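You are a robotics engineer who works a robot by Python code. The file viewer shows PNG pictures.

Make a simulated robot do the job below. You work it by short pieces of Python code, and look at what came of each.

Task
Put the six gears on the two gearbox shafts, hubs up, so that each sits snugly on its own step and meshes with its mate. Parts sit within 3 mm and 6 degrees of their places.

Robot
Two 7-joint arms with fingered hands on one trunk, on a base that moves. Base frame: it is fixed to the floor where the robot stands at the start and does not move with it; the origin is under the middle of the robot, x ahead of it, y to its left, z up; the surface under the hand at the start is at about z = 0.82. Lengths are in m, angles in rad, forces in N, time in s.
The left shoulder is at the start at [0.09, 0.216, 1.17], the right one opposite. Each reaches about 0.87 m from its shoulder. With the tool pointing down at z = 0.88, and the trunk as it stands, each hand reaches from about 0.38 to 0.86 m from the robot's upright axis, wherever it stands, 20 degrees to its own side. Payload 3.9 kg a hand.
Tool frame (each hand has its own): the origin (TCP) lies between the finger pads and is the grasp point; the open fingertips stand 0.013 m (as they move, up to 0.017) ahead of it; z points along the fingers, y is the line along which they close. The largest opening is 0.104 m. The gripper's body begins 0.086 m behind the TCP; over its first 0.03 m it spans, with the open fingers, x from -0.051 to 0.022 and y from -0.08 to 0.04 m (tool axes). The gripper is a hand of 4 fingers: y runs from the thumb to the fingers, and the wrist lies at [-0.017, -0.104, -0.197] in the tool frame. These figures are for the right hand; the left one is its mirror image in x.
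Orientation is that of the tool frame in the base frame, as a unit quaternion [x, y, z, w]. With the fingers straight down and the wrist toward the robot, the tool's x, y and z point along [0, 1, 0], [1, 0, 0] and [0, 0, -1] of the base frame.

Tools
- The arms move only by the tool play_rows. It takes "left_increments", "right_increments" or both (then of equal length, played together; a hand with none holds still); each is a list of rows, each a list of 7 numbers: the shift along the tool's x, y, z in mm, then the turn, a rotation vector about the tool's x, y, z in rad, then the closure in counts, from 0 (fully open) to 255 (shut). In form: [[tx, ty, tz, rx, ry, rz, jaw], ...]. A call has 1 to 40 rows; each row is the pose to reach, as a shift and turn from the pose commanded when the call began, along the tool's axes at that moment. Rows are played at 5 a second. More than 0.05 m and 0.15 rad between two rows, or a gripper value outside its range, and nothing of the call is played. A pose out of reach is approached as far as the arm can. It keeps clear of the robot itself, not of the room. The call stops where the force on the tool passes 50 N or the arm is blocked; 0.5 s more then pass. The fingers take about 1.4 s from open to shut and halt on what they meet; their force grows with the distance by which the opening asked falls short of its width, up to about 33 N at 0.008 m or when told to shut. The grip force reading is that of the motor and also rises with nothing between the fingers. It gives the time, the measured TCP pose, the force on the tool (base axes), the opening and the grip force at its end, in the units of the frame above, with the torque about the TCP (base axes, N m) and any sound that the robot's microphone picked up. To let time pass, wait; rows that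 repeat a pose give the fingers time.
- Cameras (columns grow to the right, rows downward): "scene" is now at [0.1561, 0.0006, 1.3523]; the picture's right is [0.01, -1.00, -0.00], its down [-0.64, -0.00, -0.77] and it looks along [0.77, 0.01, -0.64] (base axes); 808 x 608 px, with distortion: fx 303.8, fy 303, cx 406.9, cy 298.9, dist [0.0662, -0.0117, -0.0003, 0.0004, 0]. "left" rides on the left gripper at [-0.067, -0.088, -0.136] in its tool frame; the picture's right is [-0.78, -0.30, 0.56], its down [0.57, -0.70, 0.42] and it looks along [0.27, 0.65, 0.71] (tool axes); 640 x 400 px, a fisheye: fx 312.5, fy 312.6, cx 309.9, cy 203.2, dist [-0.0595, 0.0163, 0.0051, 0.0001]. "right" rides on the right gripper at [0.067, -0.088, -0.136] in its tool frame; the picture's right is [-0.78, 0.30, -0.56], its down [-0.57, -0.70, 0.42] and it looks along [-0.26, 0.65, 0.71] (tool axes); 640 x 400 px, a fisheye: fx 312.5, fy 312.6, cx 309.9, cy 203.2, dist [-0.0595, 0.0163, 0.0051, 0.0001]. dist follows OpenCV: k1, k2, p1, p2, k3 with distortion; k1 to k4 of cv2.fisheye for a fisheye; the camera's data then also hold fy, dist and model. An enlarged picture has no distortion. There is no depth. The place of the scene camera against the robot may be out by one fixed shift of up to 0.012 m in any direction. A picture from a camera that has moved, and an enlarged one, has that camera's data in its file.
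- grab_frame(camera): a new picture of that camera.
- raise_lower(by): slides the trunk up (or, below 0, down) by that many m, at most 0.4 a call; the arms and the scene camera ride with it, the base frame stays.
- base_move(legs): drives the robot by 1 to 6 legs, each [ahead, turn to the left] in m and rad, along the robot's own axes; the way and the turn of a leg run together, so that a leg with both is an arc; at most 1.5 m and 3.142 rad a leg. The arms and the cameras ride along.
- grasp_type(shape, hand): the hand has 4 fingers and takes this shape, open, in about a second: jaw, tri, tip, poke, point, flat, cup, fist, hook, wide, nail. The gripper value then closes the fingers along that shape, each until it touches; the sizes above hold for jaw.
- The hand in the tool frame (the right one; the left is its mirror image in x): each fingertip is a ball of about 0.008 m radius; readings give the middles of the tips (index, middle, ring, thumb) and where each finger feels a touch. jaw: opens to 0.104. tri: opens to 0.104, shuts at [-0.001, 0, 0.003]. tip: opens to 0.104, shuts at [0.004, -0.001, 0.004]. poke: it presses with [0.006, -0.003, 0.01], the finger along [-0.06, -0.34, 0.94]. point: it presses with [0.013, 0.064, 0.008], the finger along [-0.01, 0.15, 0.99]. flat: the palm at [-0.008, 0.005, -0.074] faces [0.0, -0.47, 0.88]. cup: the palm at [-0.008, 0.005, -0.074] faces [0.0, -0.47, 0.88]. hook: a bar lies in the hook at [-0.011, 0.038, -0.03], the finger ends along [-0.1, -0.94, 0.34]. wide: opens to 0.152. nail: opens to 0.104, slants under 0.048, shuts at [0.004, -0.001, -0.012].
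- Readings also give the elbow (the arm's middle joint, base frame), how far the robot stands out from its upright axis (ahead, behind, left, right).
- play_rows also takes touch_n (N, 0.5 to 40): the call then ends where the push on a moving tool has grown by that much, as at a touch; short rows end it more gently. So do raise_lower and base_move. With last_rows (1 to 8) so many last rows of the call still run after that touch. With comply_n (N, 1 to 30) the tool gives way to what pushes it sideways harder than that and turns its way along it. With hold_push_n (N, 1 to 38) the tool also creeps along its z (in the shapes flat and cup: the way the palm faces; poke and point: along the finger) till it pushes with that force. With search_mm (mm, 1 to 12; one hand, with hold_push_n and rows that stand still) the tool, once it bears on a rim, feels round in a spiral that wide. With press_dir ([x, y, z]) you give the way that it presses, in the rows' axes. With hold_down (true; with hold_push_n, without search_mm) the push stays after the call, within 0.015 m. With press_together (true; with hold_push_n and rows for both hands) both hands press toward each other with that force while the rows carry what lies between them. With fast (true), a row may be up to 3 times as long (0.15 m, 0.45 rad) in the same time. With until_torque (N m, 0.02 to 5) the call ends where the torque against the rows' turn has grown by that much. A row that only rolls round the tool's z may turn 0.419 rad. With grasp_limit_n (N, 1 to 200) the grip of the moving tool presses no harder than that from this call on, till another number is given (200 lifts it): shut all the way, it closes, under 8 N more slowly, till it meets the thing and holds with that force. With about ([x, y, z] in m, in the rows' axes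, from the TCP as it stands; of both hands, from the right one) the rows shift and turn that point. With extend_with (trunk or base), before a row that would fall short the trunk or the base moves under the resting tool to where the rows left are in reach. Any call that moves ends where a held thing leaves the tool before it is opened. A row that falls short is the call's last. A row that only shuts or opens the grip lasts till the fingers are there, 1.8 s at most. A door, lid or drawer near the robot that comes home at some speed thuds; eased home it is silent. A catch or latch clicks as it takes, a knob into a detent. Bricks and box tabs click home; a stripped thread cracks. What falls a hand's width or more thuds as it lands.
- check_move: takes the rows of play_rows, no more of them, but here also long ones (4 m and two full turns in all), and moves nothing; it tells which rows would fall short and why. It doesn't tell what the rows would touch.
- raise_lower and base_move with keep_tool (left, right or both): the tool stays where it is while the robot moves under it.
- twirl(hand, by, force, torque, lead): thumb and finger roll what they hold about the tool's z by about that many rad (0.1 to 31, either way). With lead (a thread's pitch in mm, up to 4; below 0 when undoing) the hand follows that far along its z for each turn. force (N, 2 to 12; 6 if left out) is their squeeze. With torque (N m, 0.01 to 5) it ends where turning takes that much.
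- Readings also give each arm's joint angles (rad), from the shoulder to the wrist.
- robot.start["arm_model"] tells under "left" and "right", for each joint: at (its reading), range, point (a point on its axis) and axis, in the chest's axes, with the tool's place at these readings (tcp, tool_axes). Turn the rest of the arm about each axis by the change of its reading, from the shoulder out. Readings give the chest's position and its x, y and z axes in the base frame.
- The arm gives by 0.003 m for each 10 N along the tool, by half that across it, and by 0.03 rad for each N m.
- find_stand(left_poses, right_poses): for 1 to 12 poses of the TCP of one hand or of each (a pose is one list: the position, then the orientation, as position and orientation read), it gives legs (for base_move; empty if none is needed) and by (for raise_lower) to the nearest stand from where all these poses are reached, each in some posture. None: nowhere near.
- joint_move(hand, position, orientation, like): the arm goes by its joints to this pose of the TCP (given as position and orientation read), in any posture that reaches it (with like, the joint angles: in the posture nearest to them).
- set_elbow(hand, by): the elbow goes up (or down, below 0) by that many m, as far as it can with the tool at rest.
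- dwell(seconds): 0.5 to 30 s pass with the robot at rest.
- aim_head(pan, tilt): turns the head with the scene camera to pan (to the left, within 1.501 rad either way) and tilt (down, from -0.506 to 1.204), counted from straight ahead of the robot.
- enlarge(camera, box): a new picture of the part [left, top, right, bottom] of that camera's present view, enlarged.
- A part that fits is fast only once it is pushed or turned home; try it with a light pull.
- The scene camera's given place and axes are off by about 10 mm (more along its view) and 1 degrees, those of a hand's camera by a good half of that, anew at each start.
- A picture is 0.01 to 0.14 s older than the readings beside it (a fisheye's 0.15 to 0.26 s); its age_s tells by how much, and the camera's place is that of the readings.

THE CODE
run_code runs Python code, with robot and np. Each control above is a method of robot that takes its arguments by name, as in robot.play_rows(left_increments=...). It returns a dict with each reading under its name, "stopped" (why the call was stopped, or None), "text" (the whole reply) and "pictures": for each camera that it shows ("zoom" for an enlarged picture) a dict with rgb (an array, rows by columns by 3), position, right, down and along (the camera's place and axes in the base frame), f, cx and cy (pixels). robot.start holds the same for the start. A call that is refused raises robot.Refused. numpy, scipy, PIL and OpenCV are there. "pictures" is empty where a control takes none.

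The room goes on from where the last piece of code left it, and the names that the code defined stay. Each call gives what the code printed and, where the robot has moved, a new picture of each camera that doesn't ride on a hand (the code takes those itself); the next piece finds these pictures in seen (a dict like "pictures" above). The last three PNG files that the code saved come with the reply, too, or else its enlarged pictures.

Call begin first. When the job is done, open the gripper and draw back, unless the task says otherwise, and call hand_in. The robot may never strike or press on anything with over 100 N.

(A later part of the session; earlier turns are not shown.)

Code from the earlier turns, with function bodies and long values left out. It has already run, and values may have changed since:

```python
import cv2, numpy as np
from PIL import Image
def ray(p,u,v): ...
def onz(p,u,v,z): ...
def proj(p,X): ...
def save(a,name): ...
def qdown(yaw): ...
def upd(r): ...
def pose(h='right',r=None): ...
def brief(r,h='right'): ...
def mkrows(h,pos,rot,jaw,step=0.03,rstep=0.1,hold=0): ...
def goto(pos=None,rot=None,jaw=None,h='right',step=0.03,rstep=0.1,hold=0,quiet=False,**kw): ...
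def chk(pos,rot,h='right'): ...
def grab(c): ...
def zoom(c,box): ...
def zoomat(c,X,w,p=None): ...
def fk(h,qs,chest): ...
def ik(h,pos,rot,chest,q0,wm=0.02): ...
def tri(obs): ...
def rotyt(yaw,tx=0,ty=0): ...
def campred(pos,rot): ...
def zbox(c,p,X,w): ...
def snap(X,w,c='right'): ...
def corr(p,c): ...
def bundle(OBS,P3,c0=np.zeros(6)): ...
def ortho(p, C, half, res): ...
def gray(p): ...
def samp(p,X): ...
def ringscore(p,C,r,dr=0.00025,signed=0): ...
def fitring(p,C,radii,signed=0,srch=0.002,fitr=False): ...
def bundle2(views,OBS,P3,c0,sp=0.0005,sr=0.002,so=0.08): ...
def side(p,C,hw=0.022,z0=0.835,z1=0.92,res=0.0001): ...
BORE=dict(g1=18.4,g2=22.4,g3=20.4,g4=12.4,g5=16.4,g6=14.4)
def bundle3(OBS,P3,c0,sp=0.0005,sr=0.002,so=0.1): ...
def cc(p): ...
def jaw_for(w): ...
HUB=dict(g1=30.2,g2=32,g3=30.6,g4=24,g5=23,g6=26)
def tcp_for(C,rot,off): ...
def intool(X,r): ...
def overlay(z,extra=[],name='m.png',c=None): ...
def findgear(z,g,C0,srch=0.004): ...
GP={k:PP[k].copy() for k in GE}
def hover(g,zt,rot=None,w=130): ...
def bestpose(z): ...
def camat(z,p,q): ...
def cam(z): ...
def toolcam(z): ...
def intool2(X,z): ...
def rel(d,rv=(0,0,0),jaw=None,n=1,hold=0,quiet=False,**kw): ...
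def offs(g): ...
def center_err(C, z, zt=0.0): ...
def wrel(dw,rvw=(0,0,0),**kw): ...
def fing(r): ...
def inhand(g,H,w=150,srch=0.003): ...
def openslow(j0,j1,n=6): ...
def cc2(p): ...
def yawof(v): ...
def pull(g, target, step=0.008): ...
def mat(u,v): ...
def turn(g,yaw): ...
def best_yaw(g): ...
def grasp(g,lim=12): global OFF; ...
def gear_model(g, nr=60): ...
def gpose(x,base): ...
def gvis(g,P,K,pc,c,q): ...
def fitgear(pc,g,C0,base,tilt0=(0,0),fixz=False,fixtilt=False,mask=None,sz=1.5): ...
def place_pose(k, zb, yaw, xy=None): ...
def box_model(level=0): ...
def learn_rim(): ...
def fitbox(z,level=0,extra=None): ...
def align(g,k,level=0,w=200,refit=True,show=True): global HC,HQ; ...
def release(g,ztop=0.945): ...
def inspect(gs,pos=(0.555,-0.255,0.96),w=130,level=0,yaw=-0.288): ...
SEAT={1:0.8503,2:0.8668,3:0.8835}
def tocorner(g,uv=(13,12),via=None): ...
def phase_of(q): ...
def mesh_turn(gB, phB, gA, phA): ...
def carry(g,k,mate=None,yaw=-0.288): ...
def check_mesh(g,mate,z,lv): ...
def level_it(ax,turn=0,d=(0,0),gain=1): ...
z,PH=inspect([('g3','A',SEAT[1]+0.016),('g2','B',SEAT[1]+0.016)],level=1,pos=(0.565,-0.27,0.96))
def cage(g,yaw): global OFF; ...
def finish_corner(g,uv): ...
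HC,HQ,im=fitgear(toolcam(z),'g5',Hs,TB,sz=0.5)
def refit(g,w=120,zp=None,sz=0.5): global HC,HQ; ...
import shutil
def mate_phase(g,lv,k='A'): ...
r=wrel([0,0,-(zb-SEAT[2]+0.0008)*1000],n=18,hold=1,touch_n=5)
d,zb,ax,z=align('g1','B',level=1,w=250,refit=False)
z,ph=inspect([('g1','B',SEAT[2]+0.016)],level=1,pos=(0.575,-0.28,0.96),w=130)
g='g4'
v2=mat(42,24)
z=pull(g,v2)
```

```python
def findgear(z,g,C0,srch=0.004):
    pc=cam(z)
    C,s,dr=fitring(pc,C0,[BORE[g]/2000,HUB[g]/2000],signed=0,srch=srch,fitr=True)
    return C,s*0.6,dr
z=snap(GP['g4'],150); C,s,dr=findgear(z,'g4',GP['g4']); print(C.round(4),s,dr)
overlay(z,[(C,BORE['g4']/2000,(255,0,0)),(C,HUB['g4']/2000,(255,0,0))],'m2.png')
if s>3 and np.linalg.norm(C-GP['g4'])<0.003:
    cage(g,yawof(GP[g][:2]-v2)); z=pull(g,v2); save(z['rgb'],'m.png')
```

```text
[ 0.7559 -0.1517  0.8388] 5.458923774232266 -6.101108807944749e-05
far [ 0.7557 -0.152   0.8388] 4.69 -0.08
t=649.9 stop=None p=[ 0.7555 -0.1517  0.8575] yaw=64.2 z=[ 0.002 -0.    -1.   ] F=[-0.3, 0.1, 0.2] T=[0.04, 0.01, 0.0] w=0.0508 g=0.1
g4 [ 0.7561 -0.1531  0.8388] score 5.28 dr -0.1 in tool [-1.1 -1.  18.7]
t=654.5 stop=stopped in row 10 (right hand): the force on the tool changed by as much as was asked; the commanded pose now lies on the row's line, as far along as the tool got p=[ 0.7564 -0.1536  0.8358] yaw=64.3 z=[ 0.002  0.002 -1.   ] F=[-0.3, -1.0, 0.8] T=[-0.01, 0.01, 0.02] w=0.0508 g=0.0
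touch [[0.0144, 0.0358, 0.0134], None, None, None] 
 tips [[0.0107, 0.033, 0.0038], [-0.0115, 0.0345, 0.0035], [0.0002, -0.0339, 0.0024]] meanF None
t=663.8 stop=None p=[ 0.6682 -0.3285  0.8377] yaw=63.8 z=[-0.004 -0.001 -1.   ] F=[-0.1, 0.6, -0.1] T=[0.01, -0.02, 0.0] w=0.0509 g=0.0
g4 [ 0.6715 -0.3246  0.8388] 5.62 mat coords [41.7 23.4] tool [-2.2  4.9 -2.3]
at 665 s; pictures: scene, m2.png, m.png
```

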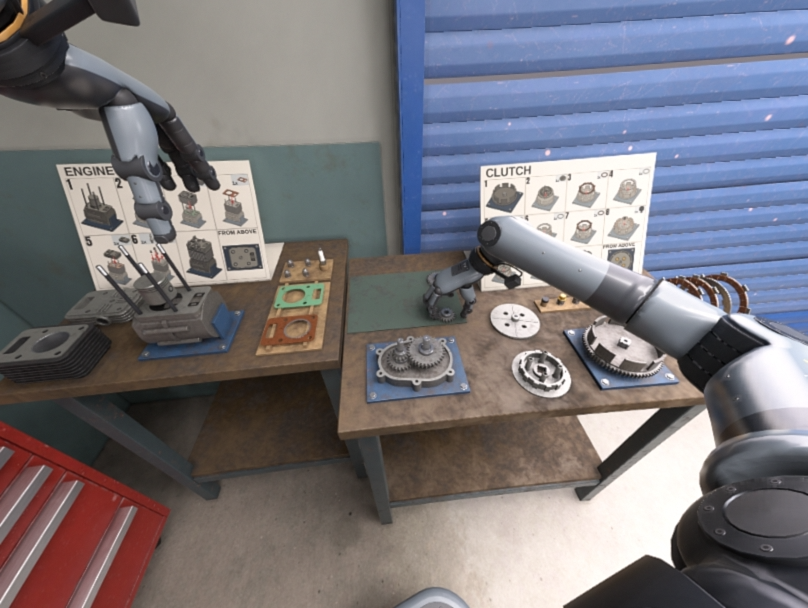

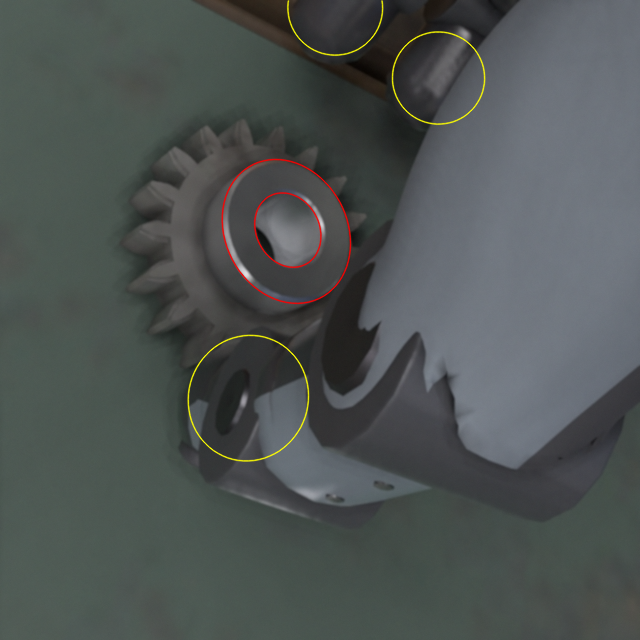

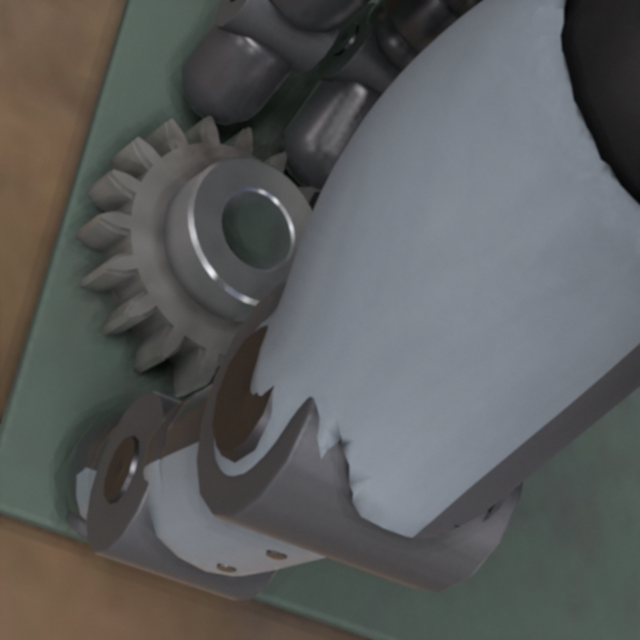

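```python
w=mat(9,8); turn('g4',yawof(GP['g4'][:2]-w)); z=pull('g4',w+(GP['g4'][:2]-w)*0.35)
finish_corner('g4',(9,8)); shutil.copy('m2.png','m3.png')
def inhand(g,H,w=150,srch=0.003):
    p,q=pose(); z=snap(p+q.apply(H),w)
    C,s,dr=fitring(toolcam(z),H,[BORE[g]/2000,HUB[g]/2000],srch=srch,fitr=True); print('in hand',(C*1000).round(2),'score',round(s*0.6,2),'dr',round(dr*1000,2),'w',z['r']['right_grip_width'],'F',z['r']['right_mean force'])
    return z,C
z,H0,H=grasp('g4',lim=12)
HC=H; ax=refit('g4',120,-0.0063)
```

```text
t=670.2 stop=None p=[ 0.6513 -0.3458  0.8388] yaw=48.2 z=[ 0.002 -0.005 -1.   ] F=[1.2, 0.6, 0.6] T=[0.0, 0.0, -0.01] w=0.0512 g=0.1
g4 [ 0.6563 -0.342   0.8388] 5.51 mat coords [20.7 13.9] tool [-1.5  5.9 -1.3]
t=673.1 stop=None p=[ 0.6428 -0.3559  0.8374] yaw=48.3 z=[ 0.002 -0.005 -1.   ] F=[-0.1, 0.3, 0.3] T=[0.01, 0.02, 0.01] w=0.0525 g=0.1
mat coords 7.5 8.0 margin 9.7 yaw -71
mat coords 7.5 8.0 margin 9.7 yaw -71
[ 0.6478 -0.351   0.8388] 8.39
mat coords 9.7 8.3 margin 8.3 yaw -73
mat coords 9.7 8.3 margin 8.3 yaw -73
t=684.2 stop=None p=[ 0.6466 -0.3493  0.8578] yaw=-73.0 z=[ 0.003 -0.01  -1.   ] F=[0.0, 0.4, 0.7] T=[0.0, 0.03, 0.01] w=0.0516 g=0.0
g4 [ 0.6472 -0.3507  0.8388] score 8.64 dr 0.12 in tool [ 0.2  1.3 19. ]
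t=689.2 stop=stopped in row 11 (right hand): the force on the tool changed by as much as was asked; the commanded pose now lies on the row's line, as far along as the tool got p=[ 0.6479 -0.3493  0.8325] yaw=-73.0 z=[ 0.003 -0.008 -1.   ] F=[0.7, -0.4, 0.8] T=[0.02, 0.0, -0.01] w=0.0516 g=0.1
touch [None, None, None, [0.0035, -0.0393, 0.0126]] 
 tips [[0.0099, 0.0336, 0.0034], [-0.0111, 0.0338, 0.0042], [0.0002, -0.0339, 0.0024]] meanF None
t=690.4 stop=None p=[ 0.6476 -0.3491  0.8322] yaw=-72.9 z=[ 0.003 -0.006 -1.   ] F=[-0.1, 0.2, 2.4] T=[0.1, 0.0, -0.02] w=0.0516 g=0.1
touch [None, None, None, [0.004, -0.0387, 0.0129]] 
 tips [[0.0099, 0.0336, 0.0034], [-0.0111, 0.0338, 0.0042], [0.0002, -0.0339, 0.0024]] meanF [0.22, -0.44, 2.31]
t=693.0 stop=None p=[ 0.6479 -0.3493  0.8328] yaw=-73.0 z=[ 0.005 -0.007 -1.   ] F=[1.7, 0.0, 2.1] T=[-0.01, 0.0, -0.04] w=0.0348 g=6.2
touch [[0.0091, 0.0196, 0.0056], [-0.0109, 0.0186, 0.0034], None, [0.0003, -0.0252, 0.0054]] 
 tips [[0.0093, 0.0247, 0.0038], [-0.0112, 0.0235, 0.0043], [-0.0001, -0.0283, 0.0039]] meanF [0.22, -0.65, 3.24]
t=694.0 stop=None p=[ 0.6481 -0.3496  0.8328] yaw=-73.1 z=[ 0.005 -0.009 -1.   ] F=[0.5, -1.2, 3.8] T=[0.0, -0.02, -0.01] w=0.0329 g=12.4
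touch [[0.0092, 0.02, 0.0056], [-0.0107, 0.0182, 0.0043], None, [-0.0014, -0.0246, 0.0043]] 
 tips [[0.0095, 0.0239, 0.0034], [-0.0112, 0.0235, 0.0043], [-0.001, -0.0278, 0.0033]] meanF [0.42, -0.76, 2.36]
[ 0.6468 -0.3481  0.8388] 6.814868347294377 [-1.5 -2.2 -6.6]
t=696.7 stop=None p=[ 0.6478 -0.3498  0.8356] yaw=-73.0 z=[ 0.003 -0.008 -1.   ] F=[0.4, 0.5, -1.2] T=[-0.01, 0.01, 0.0] w=0.0329 g=11.9
touch [[0.0096, 0.0189, 0.0048], [-0.0111, 0.0181, 0.0036], None, [-0.0011, -0.0226, 0.0031]] 
 tips [[0.0088, 0.023, 0.0042], [-0.0112, 0.0235, 0.0043], [-0.0008, -0.0298, 0.0032]] meanF [-0.25, -0.13, -1.44]
in hand [-1.06 -2.64 -6.57] score 6.33 dr 0.21 w 0.0328 F [-0.3, 0.03, -1.28]
g4 fit [-1.32 -2.5  -6.13  1.   -0.34 -0.56] score 3.5 [np.float64(3.5), np.float64(3.5), np.float64(3.47)] bottom [-1.42 -2.78  9.87]
axis [ 0.008 -0.008  1.   ] w 0.0328 F [0.02, 0.02, -0.57]
at 700 s; pictures: scene, m3.png, m2.png
```

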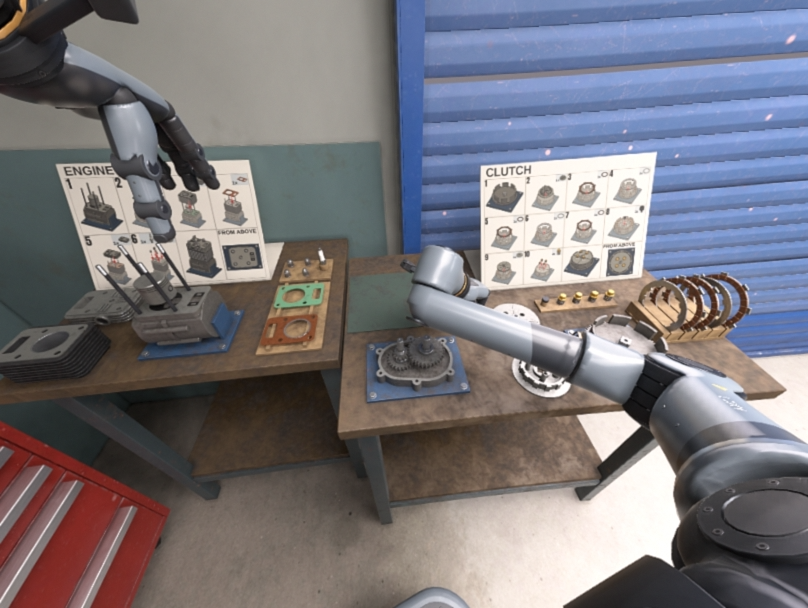

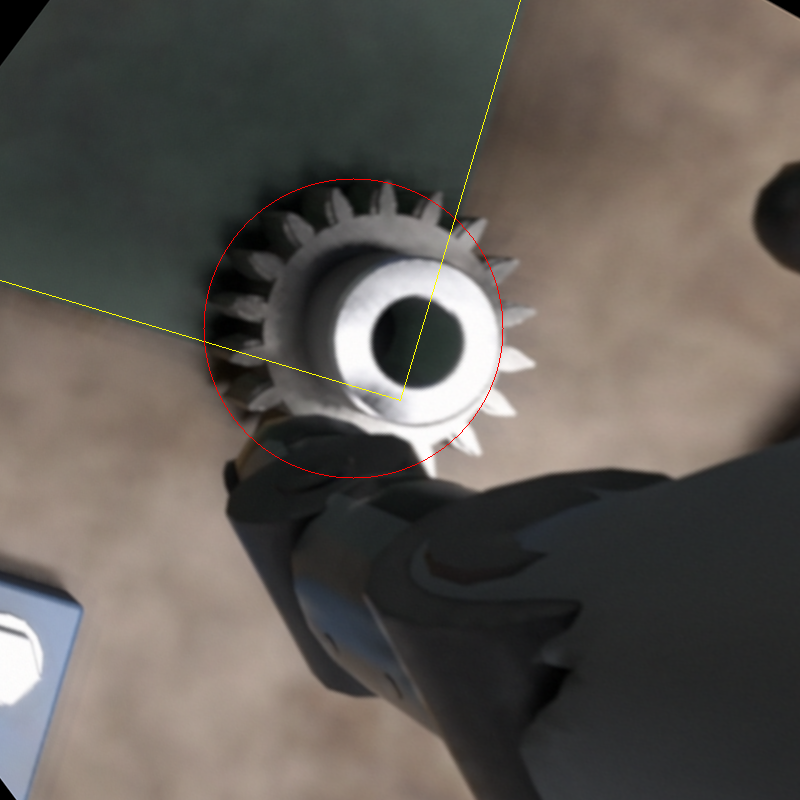

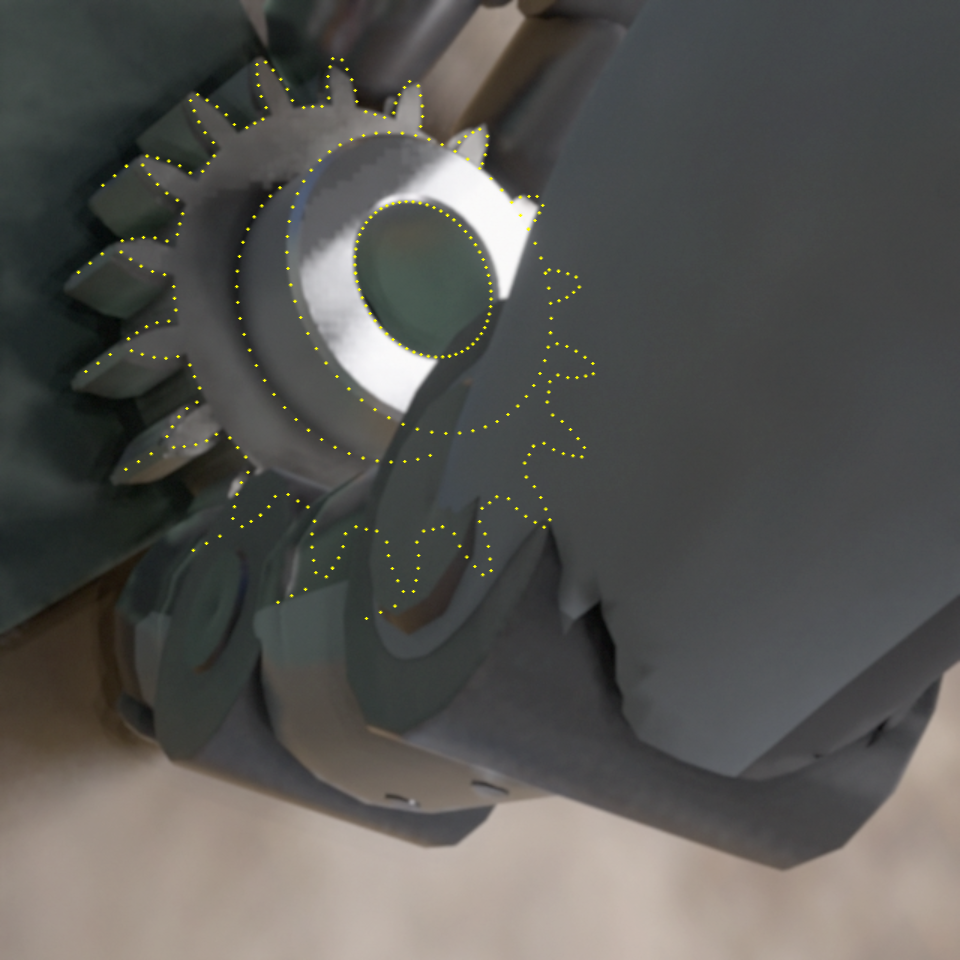

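```python
r=rel([0,0,-30],n=6,hold=2); fing(r)
ax=refit('g4',120,-0.0062)
carry('g4','A')
ax=refit('g4',120,-0.0062)
d,zb,ax,z=align('g4','A',level=1,w=230,refit=False,show=False)
wrel([d[0]*0.9,d[1]*0.9,-(zb-0.9155)*1000],n=2,hold=1,touch_n=2.5)
d,zb,ax,z=align('g4','A',level=1,w=230,refit=False)
```

```text
t=703.3 stop=None p=[ 0.6475 -0.3497  0.8681] yaw=-73.0 z=[ 0.003 -0.008 -1.   ] F=[0.6, 0.1, -0.8] T=[0.01, -0.02, -0.02] w=0.0323 g=11.9
touch [[0.009, 0.0176, 0.004], [-0.0112, 0.0192, 0.0036], None, [-0.0013, -0.0242, 0.0025]] 
 tips [[0.0088, 0.023, 0.0042], [-0.0112, 0.023, 0.0036], [-0.0013, -0.0295, 0.0023]] meanF [-0.49, 0.23, -0.98]
g4 fit [-1.51 -2.33 -5.84  0.49 -0.53 -0.34] score 3.16 [np.float64(3.16), np.float64(3.14), np.float64(3.16)] bottom [-1.66 -2.47 10.16]
axis [0.009 0.002 1.   ] w 0.0323 F [-0.21, -0.14, -1.39]
t=712.2 stop=None p=[ 0.5798 -0.171   0.928 ] yaw=-16.4 z=[ 0.005  0.004 -1.   ] F=[0.4, -0.1, -0.3] T=[0.0, -0.02, 0.02] w=0.0317 g=11.4
g4 fit [-1.26 -2.58 -5.83  0.84  0.22 19.41] score 2.64 [np.float64(2.62), np.float64(2.63), np.float64(2.64)] bottom [-1.19 -2.81 10.17]
axis [ 0.007 -0.013  1.   ] w 0.0317 F [-0.15, 0.03, -1.33]
box shift [-0.83  0.6  -1.17 -0.16] score 2.21
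need xy [-0.1   0.58] gear bottom z 0.9184 axis [ 0.007 -0.013  1.   ] F [-0.31, -0.08, -1.1] w 0.0317
t=717.6 stop=None p=[ 0.5814 -0.1707  0.9265] yaw=-16.6 z=[ 0.007  0.008 -1.   ] F=[-0.7, -0.8, -0.9] T=[0.01, 0.0, -0.03] w=0.0317 g=12.0
box shift [ 0.62  0.67 -1.25 -0.16] score 2.22
need xy [ 0.06 -0.18] gear bottom z 0.9162 axis [ 0.006 -0.013  1.   ] F [-0.13, 0.02, -1.01] w 0.0317
at 719 s; pictures: scene, m2.png, m.png
```

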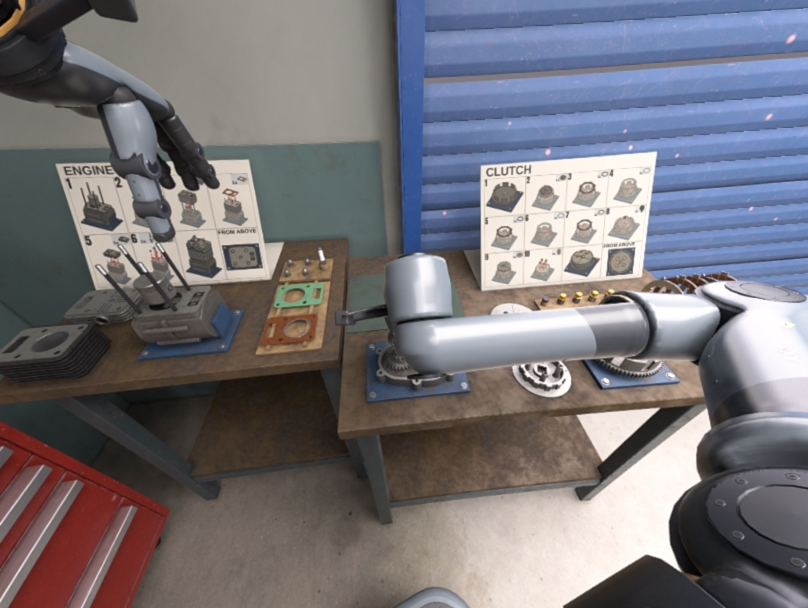

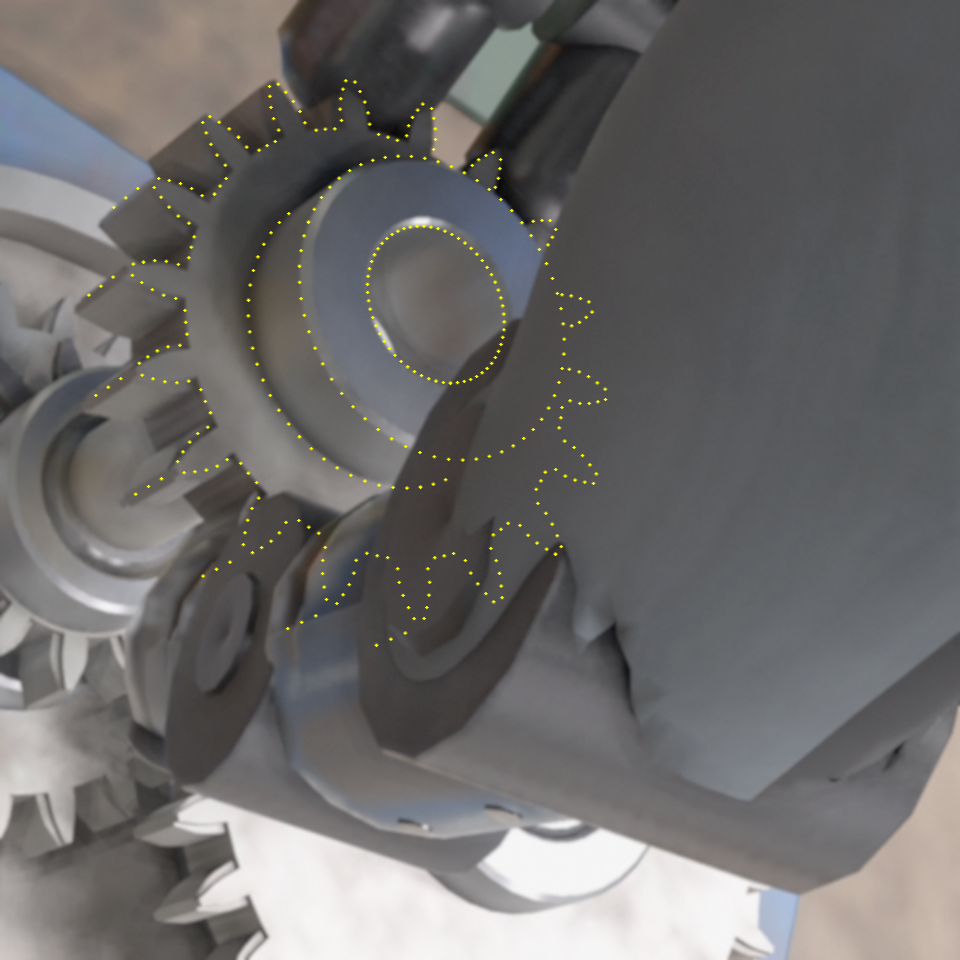

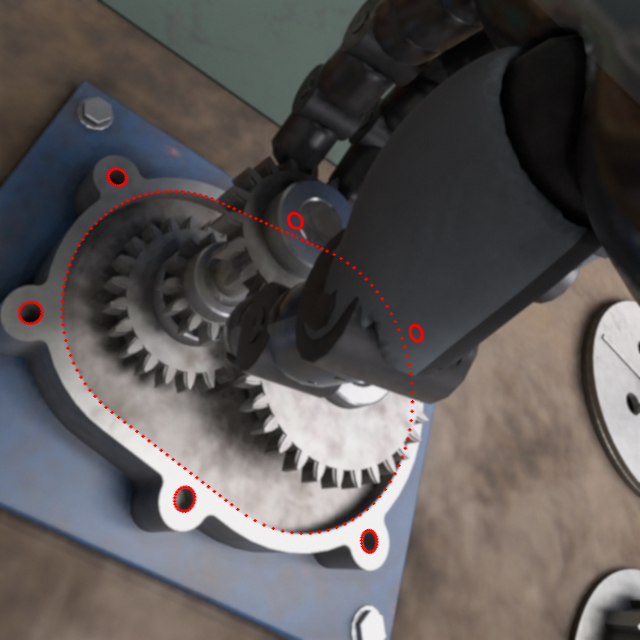

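```python
r=wrel([0,0,-12],n=12,hold=1,touch_n=3); fing(r)
d,zb,ax,z=align('g4','A',level=1,w=230,refit=False)
if r['stopped'] is None:
    r=wrel([0,0,-(zb-SEAT[3]+0.0006)*1000],n=16,hold=1,touch_n=4); fing(r)
    d,zb,ax,z=align('g4','A',level=1,w=230,refit=False)
```

```text
t=724.0 stop=None p=[ 0.5811 -0.1703  0.9135] yaw=-16.4 z=[ 0.008  0.003 -1.   ] F=[0.6, 0.5, -1.9] T=[0.01, 0.01, 0.02] w=0.0317 g=11.9
touch [[0.0091, 0.018, 0.004], [-0.0108, 0.0182, 0.0043], None, [-0.0008, -0.0239, 0.0032]] 
 tips [[0.0088, 0.023, 0.0042], [-0.0112, 0.023, 0.0036], [-0.0013, -0.0295, 0.0023]] meanF None
box shift [ 0.67 -0.11 -2.   -0.12] score 2.31
need xy [-0.07 -0.35] gear bottom z 0.9036 axis [ 0.005 -0.013  1.   ] F [0.18, 0.33, -1.03] w 0.0317
t=729.7 stop=None p=[ 0.5801 -0.1695  0.8937] yaw=-16.5 z=[ 0.008  0.006 -1.   ] F=[0.8, -0.8, 0.4] T=[0.01, 0.02, 0.01] w=0.0317 g=12.6
touch [[0.0086, 0.0184, 0.0044], [-0.0113, 0.0177, 0.0041], None, [-0.0007, -0.0247, 0.0024]] 
 tips [[0.0088, 0.023, 0.0042], [-0.0112, 0.023, 0.0036], [-0.0013, -0.0295, 0.0023]] meanF None
box shift [ 0.18  0.25 -2.46 -0.05] score 2.38
need xy [ 0.26 -0.63] gear bottom z 0.8844 axis [ 0.006 -0.013  1.   ] F [-0.19, -0.51, 1.72] w 0.0318
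at 731 s; pictures: scene, m.png
```

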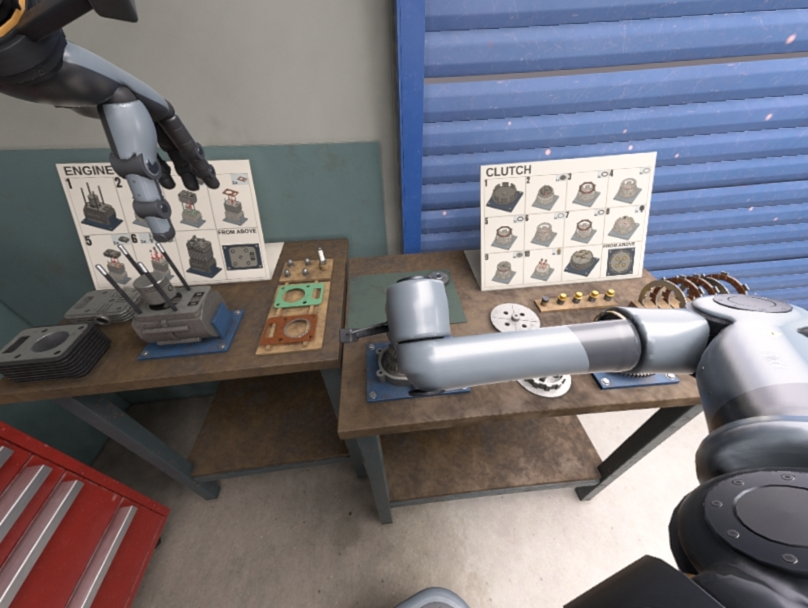

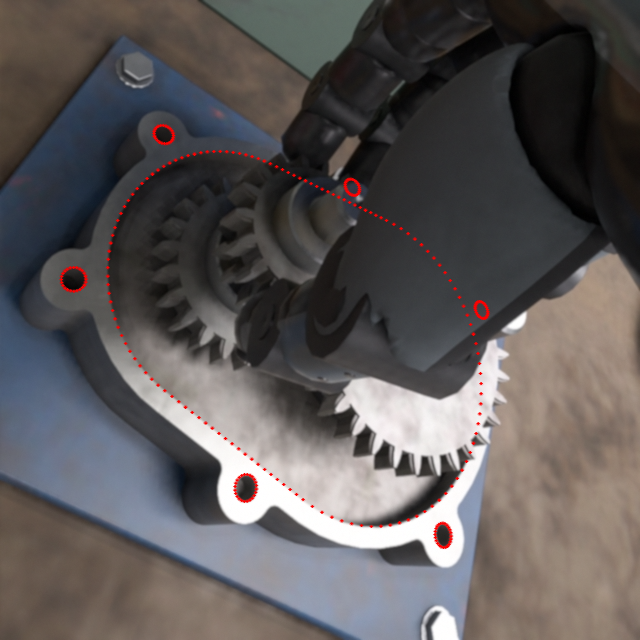

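```python
release('g4')
z,ph=inspect([('g4','A',SEAT[3]+0.016)],level=1,pos=(0.575,-0.27,0.965),w=130); PH.update(ph)
shutil.copy('m.png','m3.png')
goto([0.70,-0.32,0.95],quiet=True)
g='g6'; v2=mat(20,52)
cage(g,yawof(GP[g][:2]-v2)); z=pull(g,v2); save(z['rgb'],'m.png')
```

```text
t=734.7 stop=None p=[ 0.5812 -0.1698  0.8925] yaw=-16.5 z=[ 0.007  0.008 -1.   ] F=[0.2, 0.8, -0.4] T=[0.02, 0.03, -0.02] w=0.0426 g=0.0
touch None 
 tips [[0.0086, 0.0307, 0.0044], [-0.0106, 0.0297, 0.0039], [-0.0003, -0.0316, 0.0031]] meanF [0.07, -0.01, 0.89]
t=736.1 stop=None p=[ 0.581  -0.1697  0.9009] yaw=-16.7 z=[ 0.008  0.003 -1.   ] F=[-0.1, 0.4, -0.7] T=[0.0, -0.01, 0.0] w=0.0505 g=0.0
touch None 
 tips [[0.0098, 0.0337, 0.0056], [-0.0112, 0.0332, 0.0036], [-0.0007, -0.0356, 0.0038]] meanF None
t=738.7 stop=None p=[ 0.58   -0.1699  0.946 ] yaw=-16.6 z=[ 0.009  0.004 -1.   ] F=[-0.1, -1.0, 0.5] T=[0.0, -0.01, 0.02] w=0.0506 g=0.0
box shift [-0.31 -0.22 -1.52  0.01] score 3.23
g4 fit [ 5.7763e+02 -1.7084e+02  8.9729e+02  2.0000e-01 -7.9000e-01  1.1730e+01] score 3.03 [np.float64(3.03), np.float64(3.03), np.float64(2.64)] bottom [ 577.85 -170.79  881.29]
    g4 off axis mm [0.5  0.29] hub top 0.8988 want 0.8995 phase 11.7
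far [ 0.8    -0.3666  0.8388] 5.33 -0.16
t=750.1 stop=None p=[ 0.801  -0.367   0.8573] yaw=-7.0 z=[-0.001 -0.001 -1.   ] F=[0.3, -1.2, -0.1] T=[0.01, -0.04, -0.03] w=0.0695 g=0.1
g6 [ 0.8007 -0.3675  0.8388] score 6.26 dr -0.07 in tool [-0.5 -0.2 18.5]
t=755.0 stop=stopped in row 10 (right hand): the force on the tool changed by as much as was asked; the commanded pose now lies on the row's line, as far along as the tool got p=[ 0.8001 -0.3667  0.8367] yaw=-7.0 z=[-0.    -0.003 -1.   ] F=[0.2, -0.2, 2.3] T=[-0.03, -0.09, -0.01] w=0.0696 g=0.1
touch [None, [-0.0112, 0.042, 0.0128], None, None] 
 tips [[0.0113, 0.0417, 0.0039], [-0.0117, 0.0421, 0.0042], [-0.0002, -0.0433, 0.0027]] meanF None
t=760.9 stop=None p=[ 0.6878 -0.3523  0.8377] yaw=-7.7 z=[-0.    -0.003 -1.   ] F=[2.2, 0.1, 1.7] T=[-0.03, -0.02, 0.02] w=0.0702 g=0.0
g6 [ 0.6921 -0.3503  0.8388] 6.18 mat coords [23.  50.6] tool [ 2.1  4.4 -2.8]
at 762 s; pictures: scene, m3.png, m.png
```

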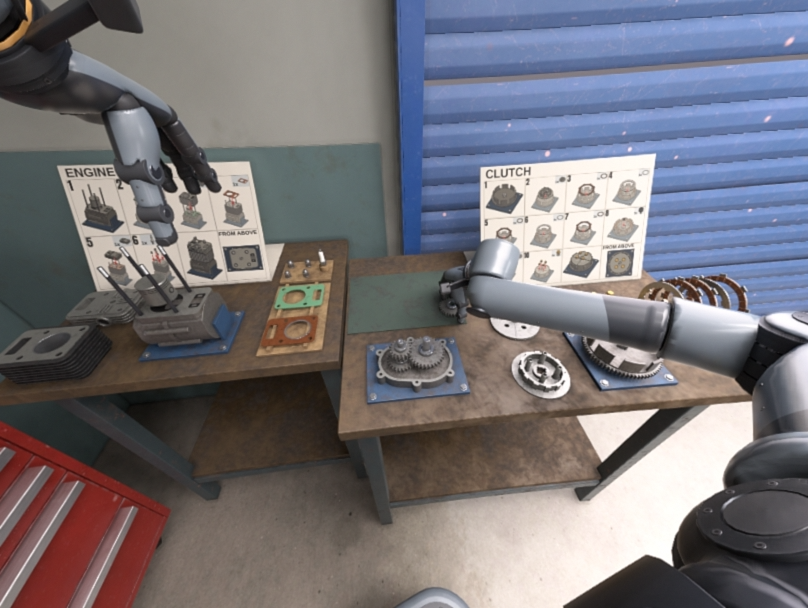

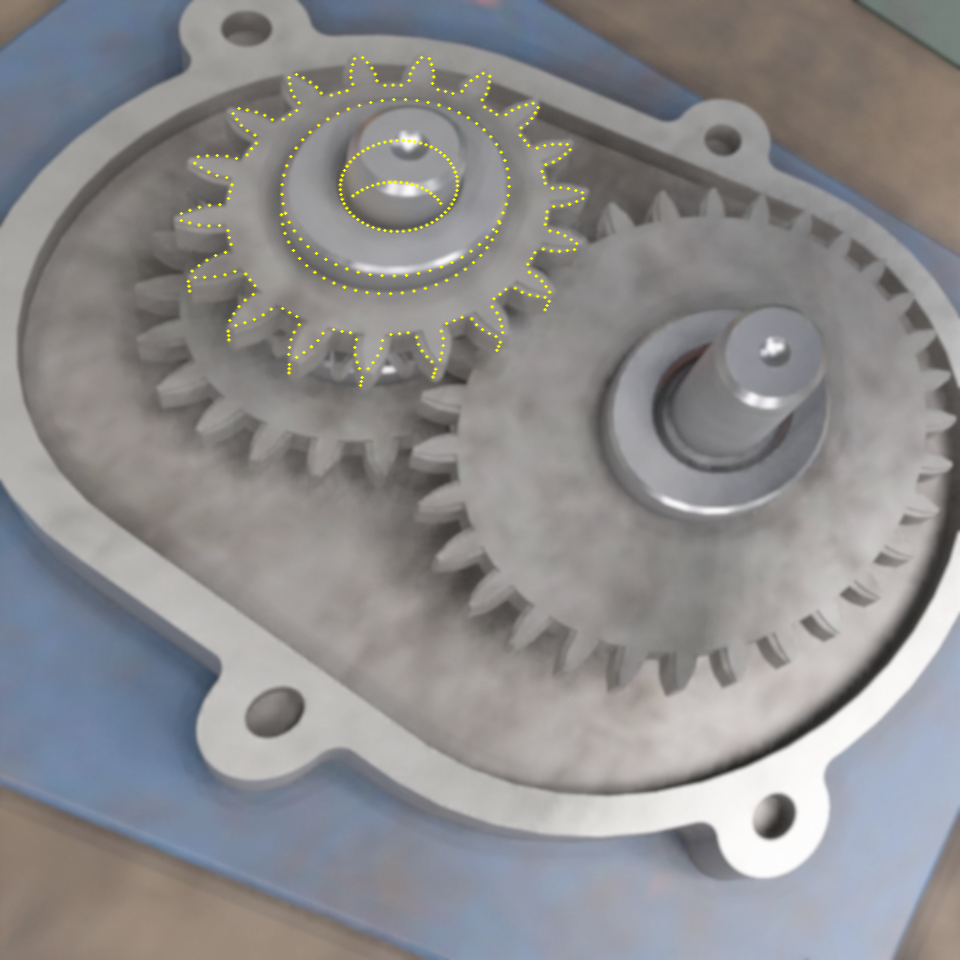

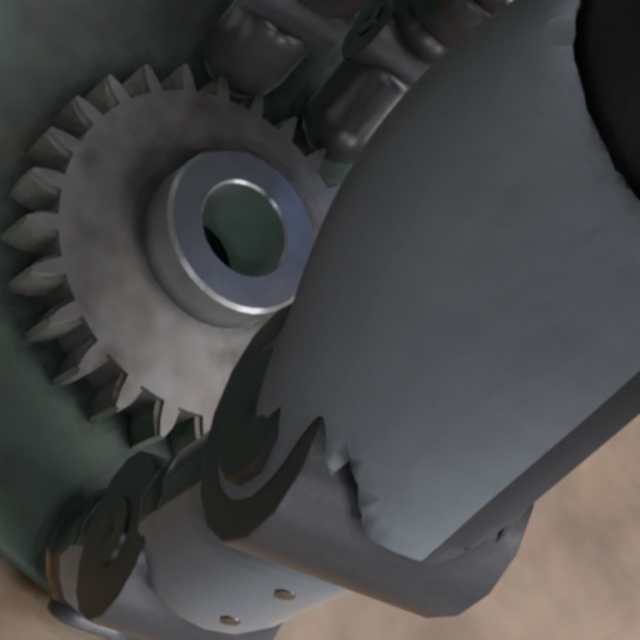

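```python
w=mat(12,11); turn('g6',yawof(GP['g6'][:2]-w)); z=pull('g6',w+(GP['g6'][:2]-w)*0.35)
finish_corner('g6',(12,11)); shutil.copy('m2.png','m3.png')
z,H0,H=grasp('g6',lim=14)
HC=H; ax=refit('g6',150,-0.0063)
```

```text
t=767.2 stop=None p=[ 0.6618 -0.3491  0.8363] yaw=-1.0 z=[ 0.001 -0.001 -1.   ] F=[1.5, 0.9, 0.6] T=[0.01, -0.04, -0.05] w=0.0695 g=0.1
g6 [ 0.666  -0.3487  0.8388] 5.86 mat coords [17.1 25.1] tool [ 0.9  4.6 -2.9]
t=770.1 stop=None p=[ 0.646  -0.3496  0.8358] yaw=-1.0 z=[ 0.001 -0.001 -1.   ] F=[0.8, -0.6, 1.1] T=[0.0, 0.0, 0.01] w=0.0706 g=0.2
mat coords 13.7 10.5 margin 11.7 yaw -72
mat coords 13.7 10.5 margin 11.7 yaw -72
[ 0.6516 -0.3486  0.8388] 7.95
mat coords 13.1 11.3 margin 11.7 yaw -71
mat coords 13.1 11.3 margin 11.7 yaw -71
t=780.1 stop=None p=[ 0.6518 -0.3469  0.8537] yaw=-71.5 z=[ 0.006 -0.009 -1.   ] F=[0.5, -0.4, -0.3] T=[0.03, 0.0, 0.01] w=0.0694 g=0.0
g6 [ 0.6514 -0.3471  0.8388] score 8.28 dr 0.17 in tool [-0.4 -0.1 14.9]
t=784.9 stop=stopped in row 11 (right hand): the force on the tool changed by as much as was asked; the commanded pose now lies on the row's line, as far along as the tool got p=[ 0.6499 -0.3462  0.8327] yaw=-71.5 z=[ 0.005 -0.007 -1.   ] F=[0.1, 0.5, 1.3] T=[0.0, -0.02, 0.02] w=0.0692 g=0.0
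touch [None, None, None, [0.004, -0.0489, 0.012]] 
 tips [[0.0115, 0.0418, 0.0041], [-0.0106, 0.0421, 0.0031], [-0.0002, -0.0433, 0.0027]] meanF None
t=786.1 stop=None p=[ 0.6499 -0.346   0.8324] yaw=-71.4 z=[ 0.005 -0.005 -1.   ] F=[0.3, -0.7, 3.9] T=[0.2, 0.07, 0.0] w=0.0693 g=0.1
touch [None, None, None, [0.0045, -0.0489, 0.012]] 
 tips [[0.0115, 0.0418, 0.0041], [-0.0106, 0.0421, 0.0031], [-0.0002, -0.0433, 0.0027]] meanF [-0.19, -0.33, 2.29]
t=788.0 stop=None p=[ 0.6501 -0.3459  0.8329] yaw=-71.4 z=[ 0.005 -0.005 -1.   ] F=[0.4, 0.0, 3.6] T=[0.12, 0.03, 0.0] w=0.0559 g=5.9
touch [[0.0119, 0.0286, 0.0043], [-0.0094, 0.0292, 0.0033], None, [0.0017, -0.0361, 0.0064]] 
 tips [[0.0101, 0.0349, 0.0038], [-0.0103, 0.0345, 0.0037], [-0.0003, -0.0384, 0.0025]] meanF [-0.07, 0.15, 3.3]
t=789.2 stop=None p=[ 0.6526 -0.3462  0.8322] yaw=-71.5 z=[ 0.005 -0.003 -1.   ] F=[0.2, 0.7, 2.5] T=[0.15, 0.02, 0.0] w=0.0531 g=13.9
touch [[0.0096, 0.0288, 0.0039], [-0.0102, 0.0292, 0.0046], None, [0.0001, -0.0339, 0.0046]] 
 tips [[0.0101, 0.0337, 0.0042], [-0.0104, 0.0335, 0.0039], [-0.0017, -0.0367, 0.0028]] meanF [0.19, 0.49, 3.06]
[ 0.6515 -0.3444  0.8388] 6.88943972645311 [-0.2 -2.2 -7.7]
t=792.0 stop=None p=[ 0.6507 -0.3461  0.8347] yaw=-71.5 z=[ 0.006 -0.009 -1.   ] F=[1.2, 0.2, -2.0] T=[0.0, -0.02, -0.04] w=0.0532 g=13.7
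touch [[0.0097, 0.0293, 0.004], [-0.01, 0.0295, 0.004], None, [-0.0014, -0.0314, 0.0037]] 
 tips [[0.0101, 0.0337, 0.0042], [-0.0104, 0.0335, 0.0039], [-0.0017, -0.0367, 0.0028]] meanF [-0.06, 0.05, -1.7]
in hand [-0.25 -2.22 -7.69] score 7.24 dr 0.12 w 0.0532 F [0.19, 0.11, -1.71]
g6 fit [-0.05 -1.66 -7.48  0.59  0.53 14.73] score 3.61 [np.float64(3.6), np.float64(3.61), np.float64(3.61)] bottom [ 0.1  -1.82  8.52]
axis [-0.01  -0.003  1.   ] w 0.0521 F [-0.14, -0.14, -1.78]
at 795 s; pictures: scene, m3.png, m2.png
```

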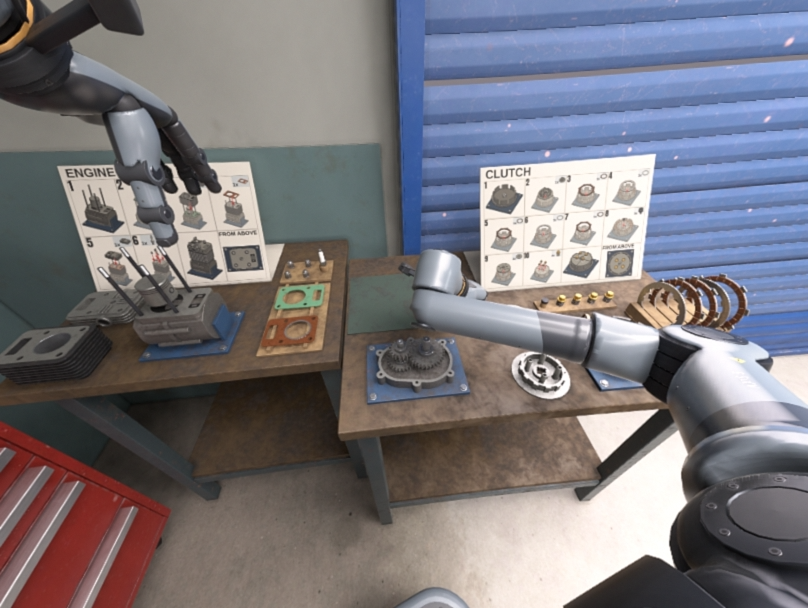

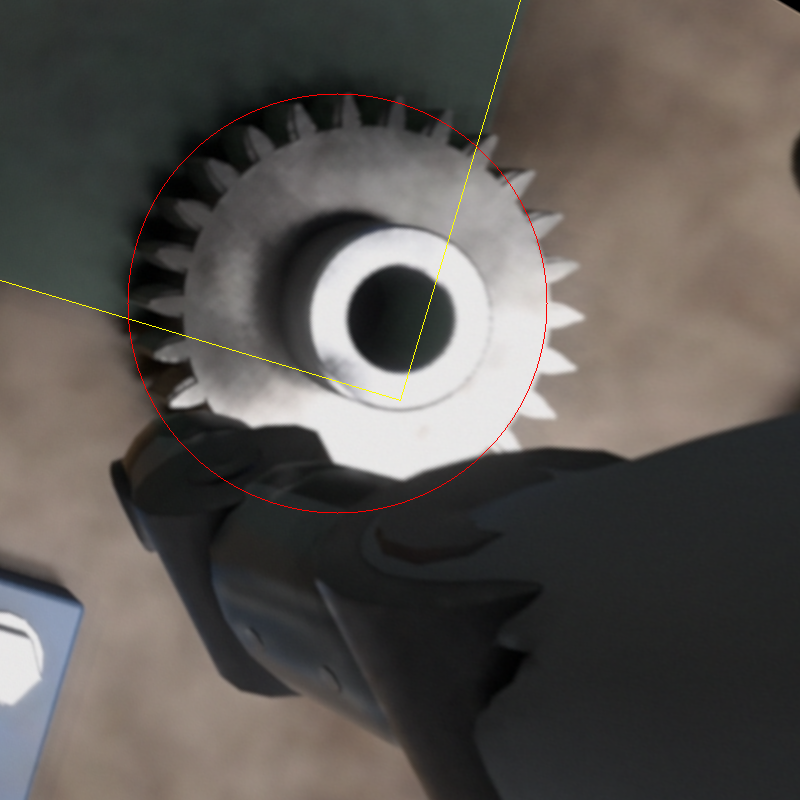

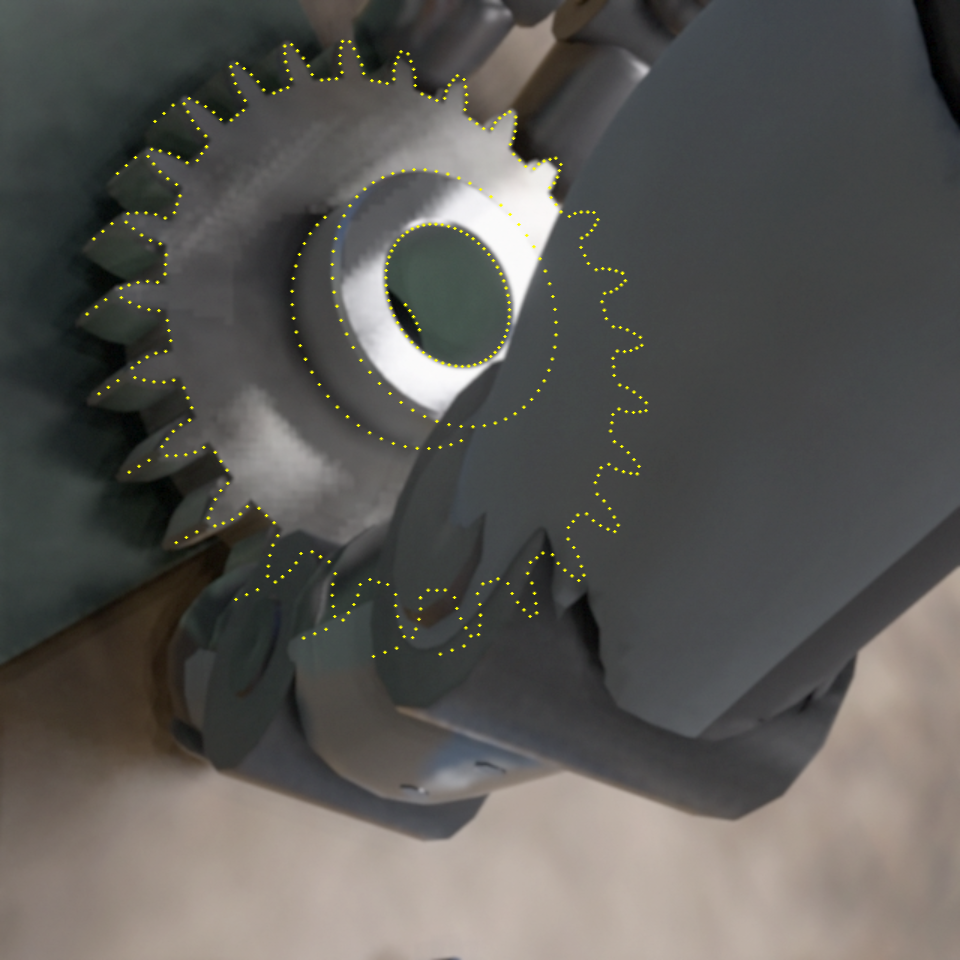

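```python
r=rel([0,0,-30],n=6,hold=2); fing(r)
ax=refit('g6',150,-0.0067)
carry('g6','B','g4')
pa=mate_phase('g4',3); print('was',PH['g4'])
ax=refit('g6',150,-0.0067)
t=mesh_turn('g6',phase_of(pose()[1]*HQ),'g4',pa); print('turn',t)
d,zb,ax,z=align('g6','B',level=1,w=240,refit=False)
```

```text
t=798.7 stop=None p=[ 0.6501 -0.3467  0.8678] yaw=-71.5 z=[ 0.006 -0.009 -1.   ] F=[0.2, 0.7, -1.6] T=[0.0, 0.02, 0.0] w=0.0531 g=13.4
touch [[0.01, 0.0294, 0.0035], [-0.01, 0.0295, 0.0043], None, [-0.001, -0.0323, 0.0031]] 
 tips [[0.0101, 0.0337, 0.0042], [-0.0104, 0.0335, 0.0039], [-0.0017, -0.037, 0.0027]] meanF [-0.43, 0.02, -2.13]
g6 fit [ 0.   -1.8  -7.28  0.61 -1.52  1.71] score 3.12 [np.float64(3.12), np.float64(3.12), np.float64(3.12)] bottom [-0.42 -1.97  8.71]
axis [0.023 0.008 1.   ] w 0.0531 F [-0.01, 0.06, -1.87]
mesh turn 6.34
t=807.4 stop=None p=[ 0.5641 -0.2168  0.9285] yaw=-10.4 z=[ 0.019  0.021 -1.   ] F=[0.1, -0.8, -1.9] T=[0.02, 0.01, -0.02] w=0.0521 g=15.1
box shift [-0.56  0.68 -1.6  -0.15] score 2.41
phase 12.43 [np.float64(12.3), np.float64(12.4), np.float64(12.7)] [6.9 6.1 4.8]
was 11.730884271587433
g6 fit [ 0.5  -0.93 -6.45  0.56 -0.57  1.4 ] score 2.58 [np.float64(2.58), np.float64(2.58), np.float64(2.26)] bottom [ 0.34 -1.08  9.55]
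axis [-0.007 -0.013  1.   ] w 0.0522 F [0.27, 0.17, -2.1]
turn 0.05011084849763792
box shift [-0.52  0.67 -1.68 -0.14] score 2.11
need xy [-0.7  -1.24] gear bottom z 0.9195 axis [-0.007 -0.013  1.   ] F [-0.17, -0.13, -1.87] w 0.052
at 814 s; pictures: scene, m3.png, m2.png, m.png
```

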